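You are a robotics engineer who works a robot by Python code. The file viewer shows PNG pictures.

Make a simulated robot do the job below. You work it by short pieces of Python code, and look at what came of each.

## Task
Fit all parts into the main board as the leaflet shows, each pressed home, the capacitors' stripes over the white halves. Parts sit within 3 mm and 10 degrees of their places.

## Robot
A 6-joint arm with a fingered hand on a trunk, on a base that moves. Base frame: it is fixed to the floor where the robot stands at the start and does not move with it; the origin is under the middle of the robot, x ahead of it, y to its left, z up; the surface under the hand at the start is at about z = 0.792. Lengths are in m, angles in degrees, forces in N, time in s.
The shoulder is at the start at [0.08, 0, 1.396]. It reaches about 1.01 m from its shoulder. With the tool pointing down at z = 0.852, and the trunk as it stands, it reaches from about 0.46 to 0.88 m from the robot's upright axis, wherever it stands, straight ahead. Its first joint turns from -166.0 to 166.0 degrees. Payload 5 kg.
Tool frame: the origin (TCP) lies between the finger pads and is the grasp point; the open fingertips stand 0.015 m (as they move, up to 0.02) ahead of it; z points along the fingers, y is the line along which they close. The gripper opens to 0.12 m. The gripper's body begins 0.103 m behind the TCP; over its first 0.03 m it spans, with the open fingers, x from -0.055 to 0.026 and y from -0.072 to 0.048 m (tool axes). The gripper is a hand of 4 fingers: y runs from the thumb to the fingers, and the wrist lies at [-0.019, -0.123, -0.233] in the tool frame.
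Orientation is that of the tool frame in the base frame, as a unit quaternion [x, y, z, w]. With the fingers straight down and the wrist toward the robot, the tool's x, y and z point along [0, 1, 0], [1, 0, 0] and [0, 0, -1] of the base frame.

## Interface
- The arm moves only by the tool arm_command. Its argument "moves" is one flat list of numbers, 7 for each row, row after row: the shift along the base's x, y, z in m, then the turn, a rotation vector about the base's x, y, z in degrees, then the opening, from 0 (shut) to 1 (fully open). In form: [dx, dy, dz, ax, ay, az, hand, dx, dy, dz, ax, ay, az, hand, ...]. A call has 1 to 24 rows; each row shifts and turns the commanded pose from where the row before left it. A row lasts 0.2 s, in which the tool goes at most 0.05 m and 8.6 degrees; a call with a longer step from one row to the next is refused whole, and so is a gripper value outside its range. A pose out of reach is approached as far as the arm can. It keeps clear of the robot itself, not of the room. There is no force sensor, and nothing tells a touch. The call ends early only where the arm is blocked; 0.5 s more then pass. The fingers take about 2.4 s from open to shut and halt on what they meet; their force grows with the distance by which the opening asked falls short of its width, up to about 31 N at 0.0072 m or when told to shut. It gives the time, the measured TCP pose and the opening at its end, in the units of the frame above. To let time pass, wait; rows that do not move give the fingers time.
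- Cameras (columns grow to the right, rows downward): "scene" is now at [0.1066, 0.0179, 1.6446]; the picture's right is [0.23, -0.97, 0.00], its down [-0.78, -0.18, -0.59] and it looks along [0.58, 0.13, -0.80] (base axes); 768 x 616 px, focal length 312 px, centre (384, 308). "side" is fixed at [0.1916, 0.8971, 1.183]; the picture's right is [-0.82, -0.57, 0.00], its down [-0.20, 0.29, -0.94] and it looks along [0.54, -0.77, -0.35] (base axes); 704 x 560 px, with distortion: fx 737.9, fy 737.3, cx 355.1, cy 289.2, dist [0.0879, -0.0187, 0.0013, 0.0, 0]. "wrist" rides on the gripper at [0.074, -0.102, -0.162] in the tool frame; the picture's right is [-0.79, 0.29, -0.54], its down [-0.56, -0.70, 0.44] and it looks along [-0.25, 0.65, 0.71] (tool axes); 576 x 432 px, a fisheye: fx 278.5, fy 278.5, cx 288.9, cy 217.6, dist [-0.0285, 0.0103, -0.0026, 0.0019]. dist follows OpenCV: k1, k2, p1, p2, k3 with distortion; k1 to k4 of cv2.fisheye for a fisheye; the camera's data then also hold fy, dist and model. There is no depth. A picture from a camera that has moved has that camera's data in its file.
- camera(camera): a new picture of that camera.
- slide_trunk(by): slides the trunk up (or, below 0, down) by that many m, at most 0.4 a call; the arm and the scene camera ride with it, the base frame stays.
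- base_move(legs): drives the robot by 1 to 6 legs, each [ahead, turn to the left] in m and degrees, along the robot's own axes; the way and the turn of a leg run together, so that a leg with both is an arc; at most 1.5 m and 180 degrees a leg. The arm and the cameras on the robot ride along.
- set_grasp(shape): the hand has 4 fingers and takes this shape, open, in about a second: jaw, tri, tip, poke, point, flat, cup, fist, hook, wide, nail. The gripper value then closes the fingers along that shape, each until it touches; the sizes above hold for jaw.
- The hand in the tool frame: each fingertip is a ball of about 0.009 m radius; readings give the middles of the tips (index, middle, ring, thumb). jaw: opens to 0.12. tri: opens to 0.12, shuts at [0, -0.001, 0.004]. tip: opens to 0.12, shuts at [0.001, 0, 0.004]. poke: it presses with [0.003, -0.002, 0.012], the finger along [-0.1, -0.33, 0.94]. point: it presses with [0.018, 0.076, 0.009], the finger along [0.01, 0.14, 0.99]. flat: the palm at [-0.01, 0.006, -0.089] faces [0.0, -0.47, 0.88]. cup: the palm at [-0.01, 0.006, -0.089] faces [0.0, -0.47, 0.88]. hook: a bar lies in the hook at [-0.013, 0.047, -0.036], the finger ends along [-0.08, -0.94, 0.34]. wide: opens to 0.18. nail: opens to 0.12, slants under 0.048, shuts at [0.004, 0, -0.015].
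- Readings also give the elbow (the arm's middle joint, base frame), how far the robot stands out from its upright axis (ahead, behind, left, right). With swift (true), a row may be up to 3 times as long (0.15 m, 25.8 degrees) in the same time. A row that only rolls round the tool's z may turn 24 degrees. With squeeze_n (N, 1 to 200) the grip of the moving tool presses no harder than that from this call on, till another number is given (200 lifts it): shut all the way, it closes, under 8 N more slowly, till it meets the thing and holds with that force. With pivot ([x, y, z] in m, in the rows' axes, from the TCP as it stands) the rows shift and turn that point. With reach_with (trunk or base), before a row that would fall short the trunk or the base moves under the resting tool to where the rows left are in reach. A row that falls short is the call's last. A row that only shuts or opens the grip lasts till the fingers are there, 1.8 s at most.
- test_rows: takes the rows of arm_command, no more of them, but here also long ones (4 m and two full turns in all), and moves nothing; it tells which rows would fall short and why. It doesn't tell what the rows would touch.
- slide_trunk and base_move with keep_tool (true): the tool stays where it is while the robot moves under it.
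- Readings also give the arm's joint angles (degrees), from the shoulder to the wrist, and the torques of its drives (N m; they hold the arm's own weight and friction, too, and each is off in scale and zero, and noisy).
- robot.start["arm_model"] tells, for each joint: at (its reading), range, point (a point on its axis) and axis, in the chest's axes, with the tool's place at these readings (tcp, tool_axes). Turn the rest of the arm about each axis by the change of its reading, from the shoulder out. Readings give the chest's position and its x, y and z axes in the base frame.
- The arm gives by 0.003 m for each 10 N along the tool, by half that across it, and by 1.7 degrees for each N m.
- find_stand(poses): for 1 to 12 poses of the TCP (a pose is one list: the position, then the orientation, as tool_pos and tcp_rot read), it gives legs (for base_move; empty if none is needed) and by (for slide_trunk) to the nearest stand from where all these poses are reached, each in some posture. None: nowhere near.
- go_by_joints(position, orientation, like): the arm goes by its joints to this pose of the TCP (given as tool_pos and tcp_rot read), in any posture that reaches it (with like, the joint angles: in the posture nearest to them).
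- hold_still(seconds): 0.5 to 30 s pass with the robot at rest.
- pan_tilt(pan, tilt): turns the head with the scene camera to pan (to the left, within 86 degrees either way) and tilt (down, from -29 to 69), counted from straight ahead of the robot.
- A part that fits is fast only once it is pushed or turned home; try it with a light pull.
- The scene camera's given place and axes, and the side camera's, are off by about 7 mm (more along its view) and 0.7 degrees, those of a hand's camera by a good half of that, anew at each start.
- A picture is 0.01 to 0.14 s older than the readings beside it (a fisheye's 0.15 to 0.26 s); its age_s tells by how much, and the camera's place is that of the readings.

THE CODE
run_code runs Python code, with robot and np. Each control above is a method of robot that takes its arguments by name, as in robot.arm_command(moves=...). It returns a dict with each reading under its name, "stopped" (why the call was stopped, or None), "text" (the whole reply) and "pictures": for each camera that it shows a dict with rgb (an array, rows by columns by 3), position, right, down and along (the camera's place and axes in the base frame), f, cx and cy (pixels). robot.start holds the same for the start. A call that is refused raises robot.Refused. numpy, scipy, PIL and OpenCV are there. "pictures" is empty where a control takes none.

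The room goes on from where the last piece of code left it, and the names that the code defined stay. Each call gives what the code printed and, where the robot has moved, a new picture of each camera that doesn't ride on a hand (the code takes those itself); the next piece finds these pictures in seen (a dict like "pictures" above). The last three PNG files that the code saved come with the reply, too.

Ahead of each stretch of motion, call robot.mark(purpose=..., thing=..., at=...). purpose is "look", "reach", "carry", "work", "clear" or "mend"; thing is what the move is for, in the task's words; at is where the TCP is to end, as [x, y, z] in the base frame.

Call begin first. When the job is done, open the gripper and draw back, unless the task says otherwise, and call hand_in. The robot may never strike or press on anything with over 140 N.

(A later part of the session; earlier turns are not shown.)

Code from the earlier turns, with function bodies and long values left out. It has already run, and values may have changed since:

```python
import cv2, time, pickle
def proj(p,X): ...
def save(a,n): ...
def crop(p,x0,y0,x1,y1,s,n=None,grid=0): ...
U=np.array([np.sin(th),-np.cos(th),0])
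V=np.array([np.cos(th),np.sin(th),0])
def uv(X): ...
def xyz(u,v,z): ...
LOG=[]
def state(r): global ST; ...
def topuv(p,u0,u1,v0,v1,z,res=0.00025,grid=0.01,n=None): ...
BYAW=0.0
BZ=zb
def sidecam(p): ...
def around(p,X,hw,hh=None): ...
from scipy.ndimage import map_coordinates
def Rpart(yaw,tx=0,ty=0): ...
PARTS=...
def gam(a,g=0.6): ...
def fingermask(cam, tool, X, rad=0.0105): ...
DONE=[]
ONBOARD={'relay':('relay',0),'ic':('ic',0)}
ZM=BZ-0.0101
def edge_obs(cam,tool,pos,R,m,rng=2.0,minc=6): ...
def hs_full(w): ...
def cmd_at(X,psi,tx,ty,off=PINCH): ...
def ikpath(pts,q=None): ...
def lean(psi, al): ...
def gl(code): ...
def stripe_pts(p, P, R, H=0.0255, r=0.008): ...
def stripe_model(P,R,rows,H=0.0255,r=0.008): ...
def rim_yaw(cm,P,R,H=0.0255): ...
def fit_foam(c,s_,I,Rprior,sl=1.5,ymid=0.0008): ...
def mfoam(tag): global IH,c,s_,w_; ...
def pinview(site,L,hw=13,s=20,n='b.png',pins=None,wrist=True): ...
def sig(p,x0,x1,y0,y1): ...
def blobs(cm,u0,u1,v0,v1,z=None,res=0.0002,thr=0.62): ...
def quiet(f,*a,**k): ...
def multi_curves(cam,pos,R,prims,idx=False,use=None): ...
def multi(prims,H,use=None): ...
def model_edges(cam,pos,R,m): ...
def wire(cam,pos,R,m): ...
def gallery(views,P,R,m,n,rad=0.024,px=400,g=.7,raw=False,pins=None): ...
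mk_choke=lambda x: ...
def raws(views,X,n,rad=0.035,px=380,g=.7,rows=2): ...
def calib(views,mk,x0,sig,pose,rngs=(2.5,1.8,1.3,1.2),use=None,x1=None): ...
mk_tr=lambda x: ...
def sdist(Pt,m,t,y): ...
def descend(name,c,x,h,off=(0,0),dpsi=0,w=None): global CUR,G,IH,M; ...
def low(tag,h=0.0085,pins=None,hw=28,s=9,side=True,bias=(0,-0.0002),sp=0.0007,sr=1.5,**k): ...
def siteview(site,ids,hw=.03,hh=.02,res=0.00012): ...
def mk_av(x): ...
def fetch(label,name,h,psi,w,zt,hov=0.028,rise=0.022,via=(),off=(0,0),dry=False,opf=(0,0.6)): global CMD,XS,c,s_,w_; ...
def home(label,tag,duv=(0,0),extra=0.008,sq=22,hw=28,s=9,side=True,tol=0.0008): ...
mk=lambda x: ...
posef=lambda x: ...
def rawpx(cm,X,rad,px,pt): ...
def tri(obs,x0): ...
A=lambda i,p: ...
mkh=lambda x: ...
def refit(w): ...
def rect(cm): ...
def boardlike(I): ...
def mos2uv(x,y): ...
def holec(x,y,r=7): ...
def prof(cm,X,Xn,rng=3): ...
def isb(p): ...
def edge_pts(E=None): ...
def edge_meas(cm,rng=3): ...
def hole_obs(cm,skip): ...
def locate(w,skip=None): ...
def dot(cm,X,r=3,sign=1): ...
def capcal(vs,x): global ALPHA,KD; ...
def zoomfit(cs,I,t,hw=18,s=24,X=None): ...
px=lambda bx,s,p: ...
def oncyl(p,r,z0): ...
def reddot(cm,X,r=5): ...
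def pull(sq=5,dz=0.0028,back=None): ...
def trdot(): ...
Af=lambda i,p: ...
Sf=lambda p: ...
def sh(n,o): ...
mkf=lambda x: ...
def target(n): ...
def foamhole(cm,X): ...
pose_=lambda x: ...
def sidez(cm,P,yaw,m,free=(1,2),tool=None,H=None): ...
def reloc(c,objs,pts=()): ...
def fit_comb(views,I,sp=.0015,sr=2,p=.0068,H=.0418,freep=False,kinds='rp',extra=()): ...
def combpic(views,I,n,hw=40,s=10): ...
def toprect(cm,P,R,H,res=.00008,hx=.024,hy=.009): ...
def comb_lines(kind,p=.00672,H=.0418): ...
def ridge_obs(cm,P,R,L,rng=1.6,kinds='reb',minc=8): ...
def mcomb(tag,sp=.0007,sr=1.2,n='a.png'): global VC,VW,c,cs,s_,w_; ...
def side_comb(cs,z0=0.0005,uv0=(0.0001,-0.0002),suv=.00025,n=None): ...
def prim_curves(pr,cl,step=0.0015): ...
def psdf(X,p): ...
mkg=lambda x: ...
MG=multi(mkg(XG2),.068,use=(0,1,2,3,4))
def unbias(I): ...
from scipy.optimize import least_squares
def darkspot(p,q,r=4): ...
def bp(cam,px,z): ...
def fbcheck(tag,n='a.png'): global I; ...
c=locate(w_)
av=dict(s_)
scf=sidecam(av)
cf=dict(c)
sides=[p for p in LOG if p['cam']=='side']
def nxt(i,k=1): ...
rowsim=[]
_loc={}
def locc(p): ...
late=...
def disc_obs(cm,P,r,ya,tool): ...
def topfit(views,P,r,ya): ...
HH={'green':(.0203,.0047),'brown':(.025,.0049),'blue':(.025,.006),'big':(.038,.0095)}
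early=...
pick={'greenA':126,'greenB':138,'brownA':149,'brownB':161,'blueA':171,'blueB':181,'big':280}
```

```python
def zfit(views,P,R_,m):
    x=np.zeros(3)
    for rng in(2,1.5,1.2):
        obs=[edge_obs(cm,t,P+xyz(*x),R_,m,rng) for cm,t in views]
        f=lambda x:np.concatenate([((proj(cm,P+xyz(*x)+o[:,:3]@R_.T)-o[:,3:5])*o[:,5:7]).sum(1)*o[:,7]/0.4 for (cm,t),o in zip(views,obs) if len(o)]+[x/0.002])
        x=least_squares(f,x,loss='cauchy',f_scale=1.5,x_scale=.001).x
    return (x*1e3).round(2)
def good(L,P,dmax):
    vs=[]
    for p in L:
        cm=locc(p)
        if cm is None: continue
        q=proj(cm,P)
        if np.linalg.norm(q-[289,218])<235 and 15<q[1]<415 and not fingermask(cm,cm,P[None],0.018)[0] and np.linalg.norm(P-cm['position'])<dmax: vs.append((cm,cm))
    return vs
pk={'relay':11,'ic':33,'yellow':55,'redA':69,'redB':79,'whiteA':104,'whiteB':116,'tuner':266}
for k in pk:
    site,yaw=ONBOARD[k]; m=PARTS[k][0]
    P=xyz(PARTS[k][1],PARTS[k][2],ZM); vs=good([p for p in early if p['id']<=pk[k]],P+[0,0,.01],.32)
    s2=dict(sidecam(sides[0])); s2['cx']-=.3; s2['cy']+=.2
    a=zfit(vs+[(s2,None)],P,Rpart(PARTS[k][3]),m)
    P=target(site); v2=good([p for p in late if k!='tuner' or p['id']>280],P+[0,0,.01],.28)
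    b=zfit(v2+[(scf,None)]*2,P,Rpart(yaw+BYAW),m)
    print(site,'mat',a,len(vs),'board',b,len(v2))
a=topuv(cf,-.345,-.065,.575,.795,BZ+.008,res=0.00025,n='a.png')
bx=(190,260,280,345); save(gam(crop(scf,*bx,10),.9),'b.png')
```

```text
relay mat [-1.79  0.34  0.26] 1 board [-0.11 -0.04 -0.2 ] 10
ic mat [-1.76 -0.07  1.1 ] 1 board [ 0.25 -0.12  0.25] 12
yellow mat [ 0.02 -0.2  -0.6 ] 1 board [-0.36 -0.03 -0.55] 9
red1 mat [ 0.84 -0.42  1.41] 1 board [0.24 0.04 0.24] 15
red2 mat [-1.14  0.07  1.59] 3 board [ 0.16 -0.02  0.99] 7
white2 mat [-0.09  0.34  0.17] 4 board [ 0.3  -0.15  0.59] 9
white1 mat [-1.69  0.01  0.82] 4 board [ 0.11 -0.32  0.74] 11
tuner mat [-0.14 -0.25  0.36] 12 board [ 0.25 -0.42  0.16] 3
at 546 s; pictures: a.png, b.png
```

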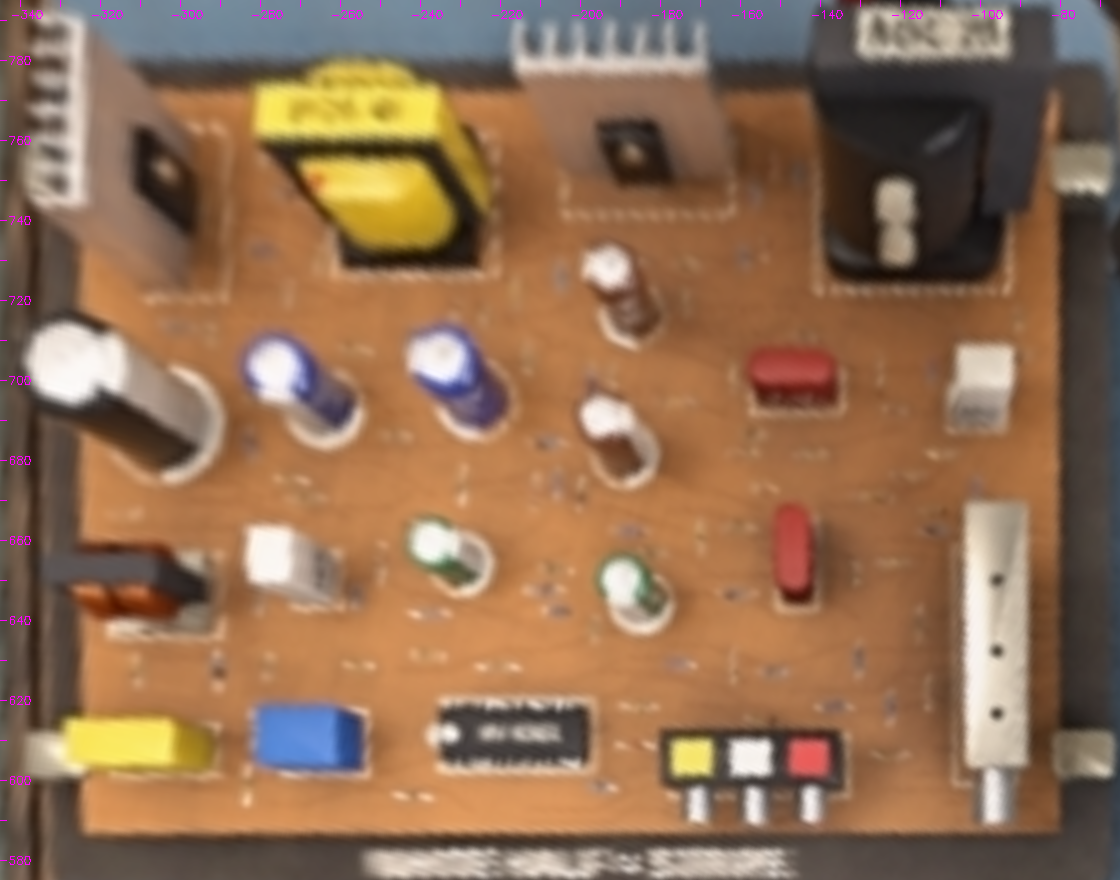

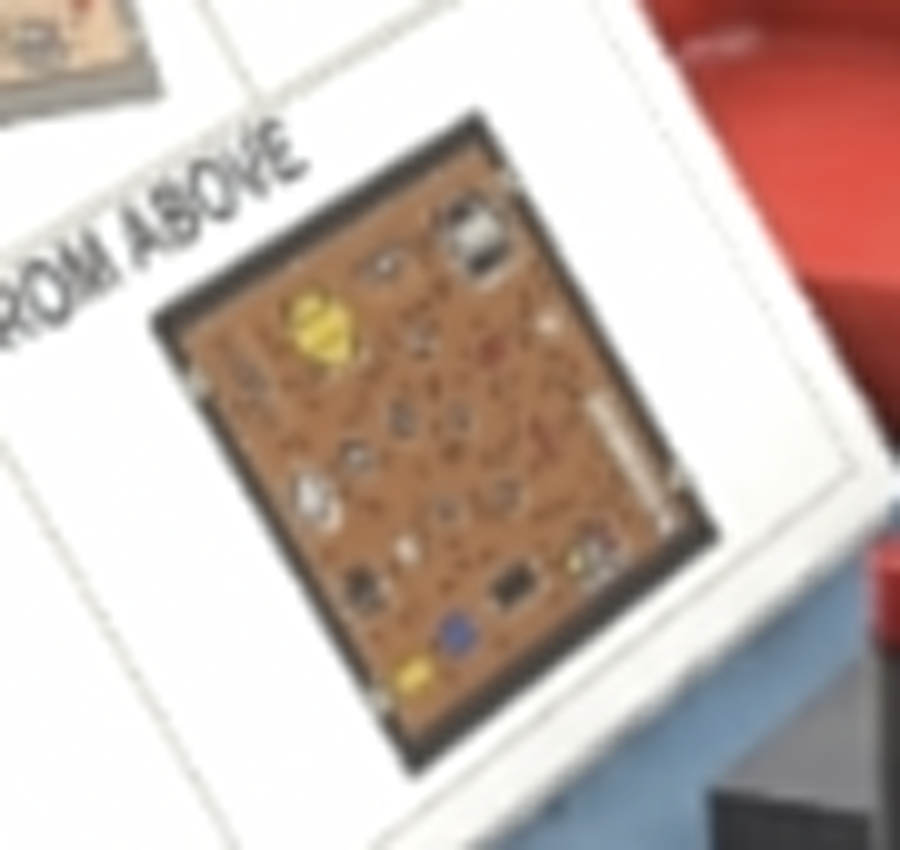

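```python
a0=robot.start['pictures']['side']['rgb'].astype(float); a1=av['rgb'].astype(float)
g=np.median(a0.reshape(-1,3)/np.maximum(a1.reshape(-1,3),1),0)
d=np.abs(cv2.GaussianBlur(a0-a1*g,(0,0),0.8)).max(2)
save(np.hstack([a0.astype(np.uint8),np.repeat(np.clip(d*4,0,255).astype(np.uint8)[...,None],3,2)]),'a.png')
I=(c['tR'].T@(target('fb')-c['tp']),c['tR'].T@Rpart(BYAW))
for tag,p in (('pressed',LOG[383]),('pulled',LOG[385]),('final',av)):
    print(tag,sidez(sidecam(p),target('fb')+xyz(.0004,0,0),BYAW,MG))
rowsim=[]
for site,i0 in [('choke',251),('av',263),('tr',323),('hs2',339),('hs1',357)]:
    bx=around(scf,target(site)+[0,0,.016],36); rowsim.append(np.vstack([gam(crop(p,*bx,4),.8) for p in (LOG[i0],av)]))
save(np.hstack(rowsim),'b.png'); print(ST['width'],uv(np.array(ST['tool_pos'])))
```

```text
pressed (array([ 0.  , -0.39,  0.06]), 141)
pulled (array([ 0.  , -0.48,  0.08]), 142)
final (array([ 0.  , -0.53,  0.14]), 149)
0.1158 [-0.11653556  0.69328473  0.968     ]
at 546 s; pictures: a.png, b.png
```

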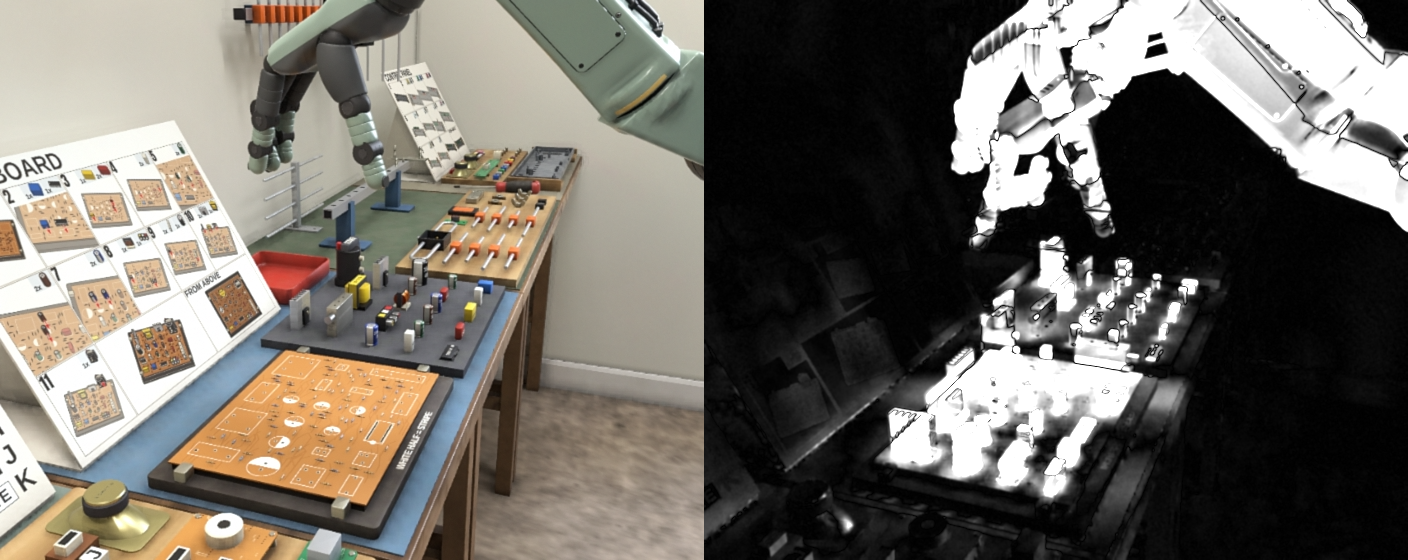

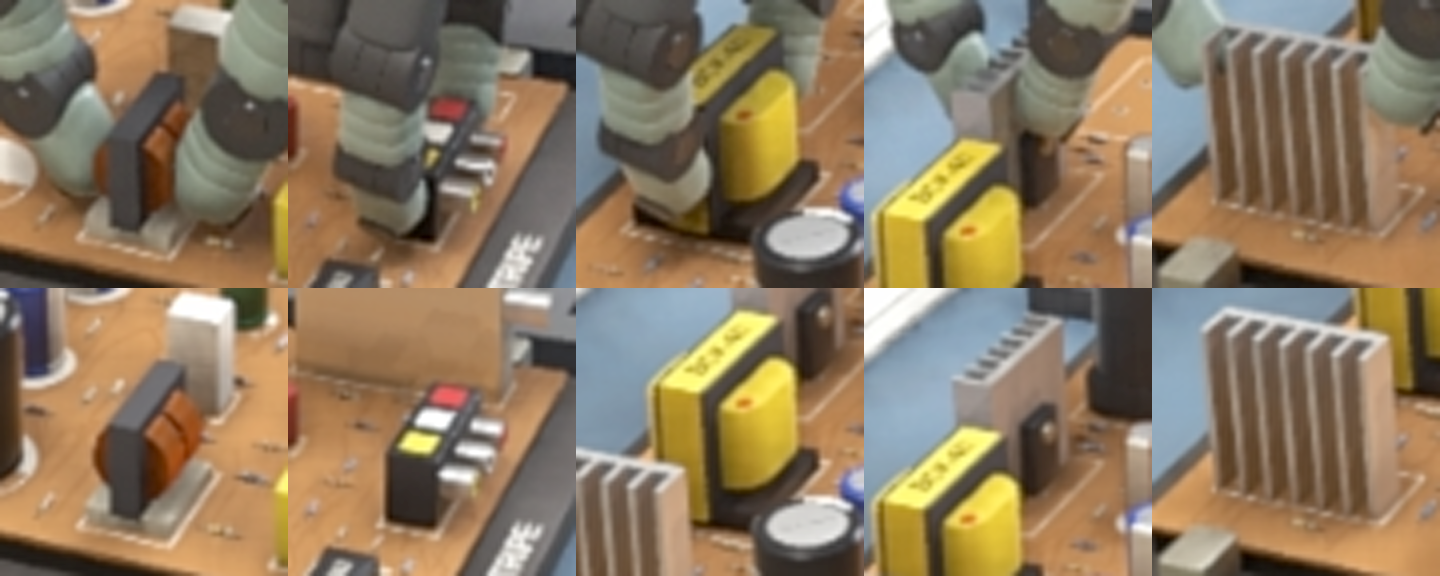

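Request:
hand_in()

```text
Handed in.
```

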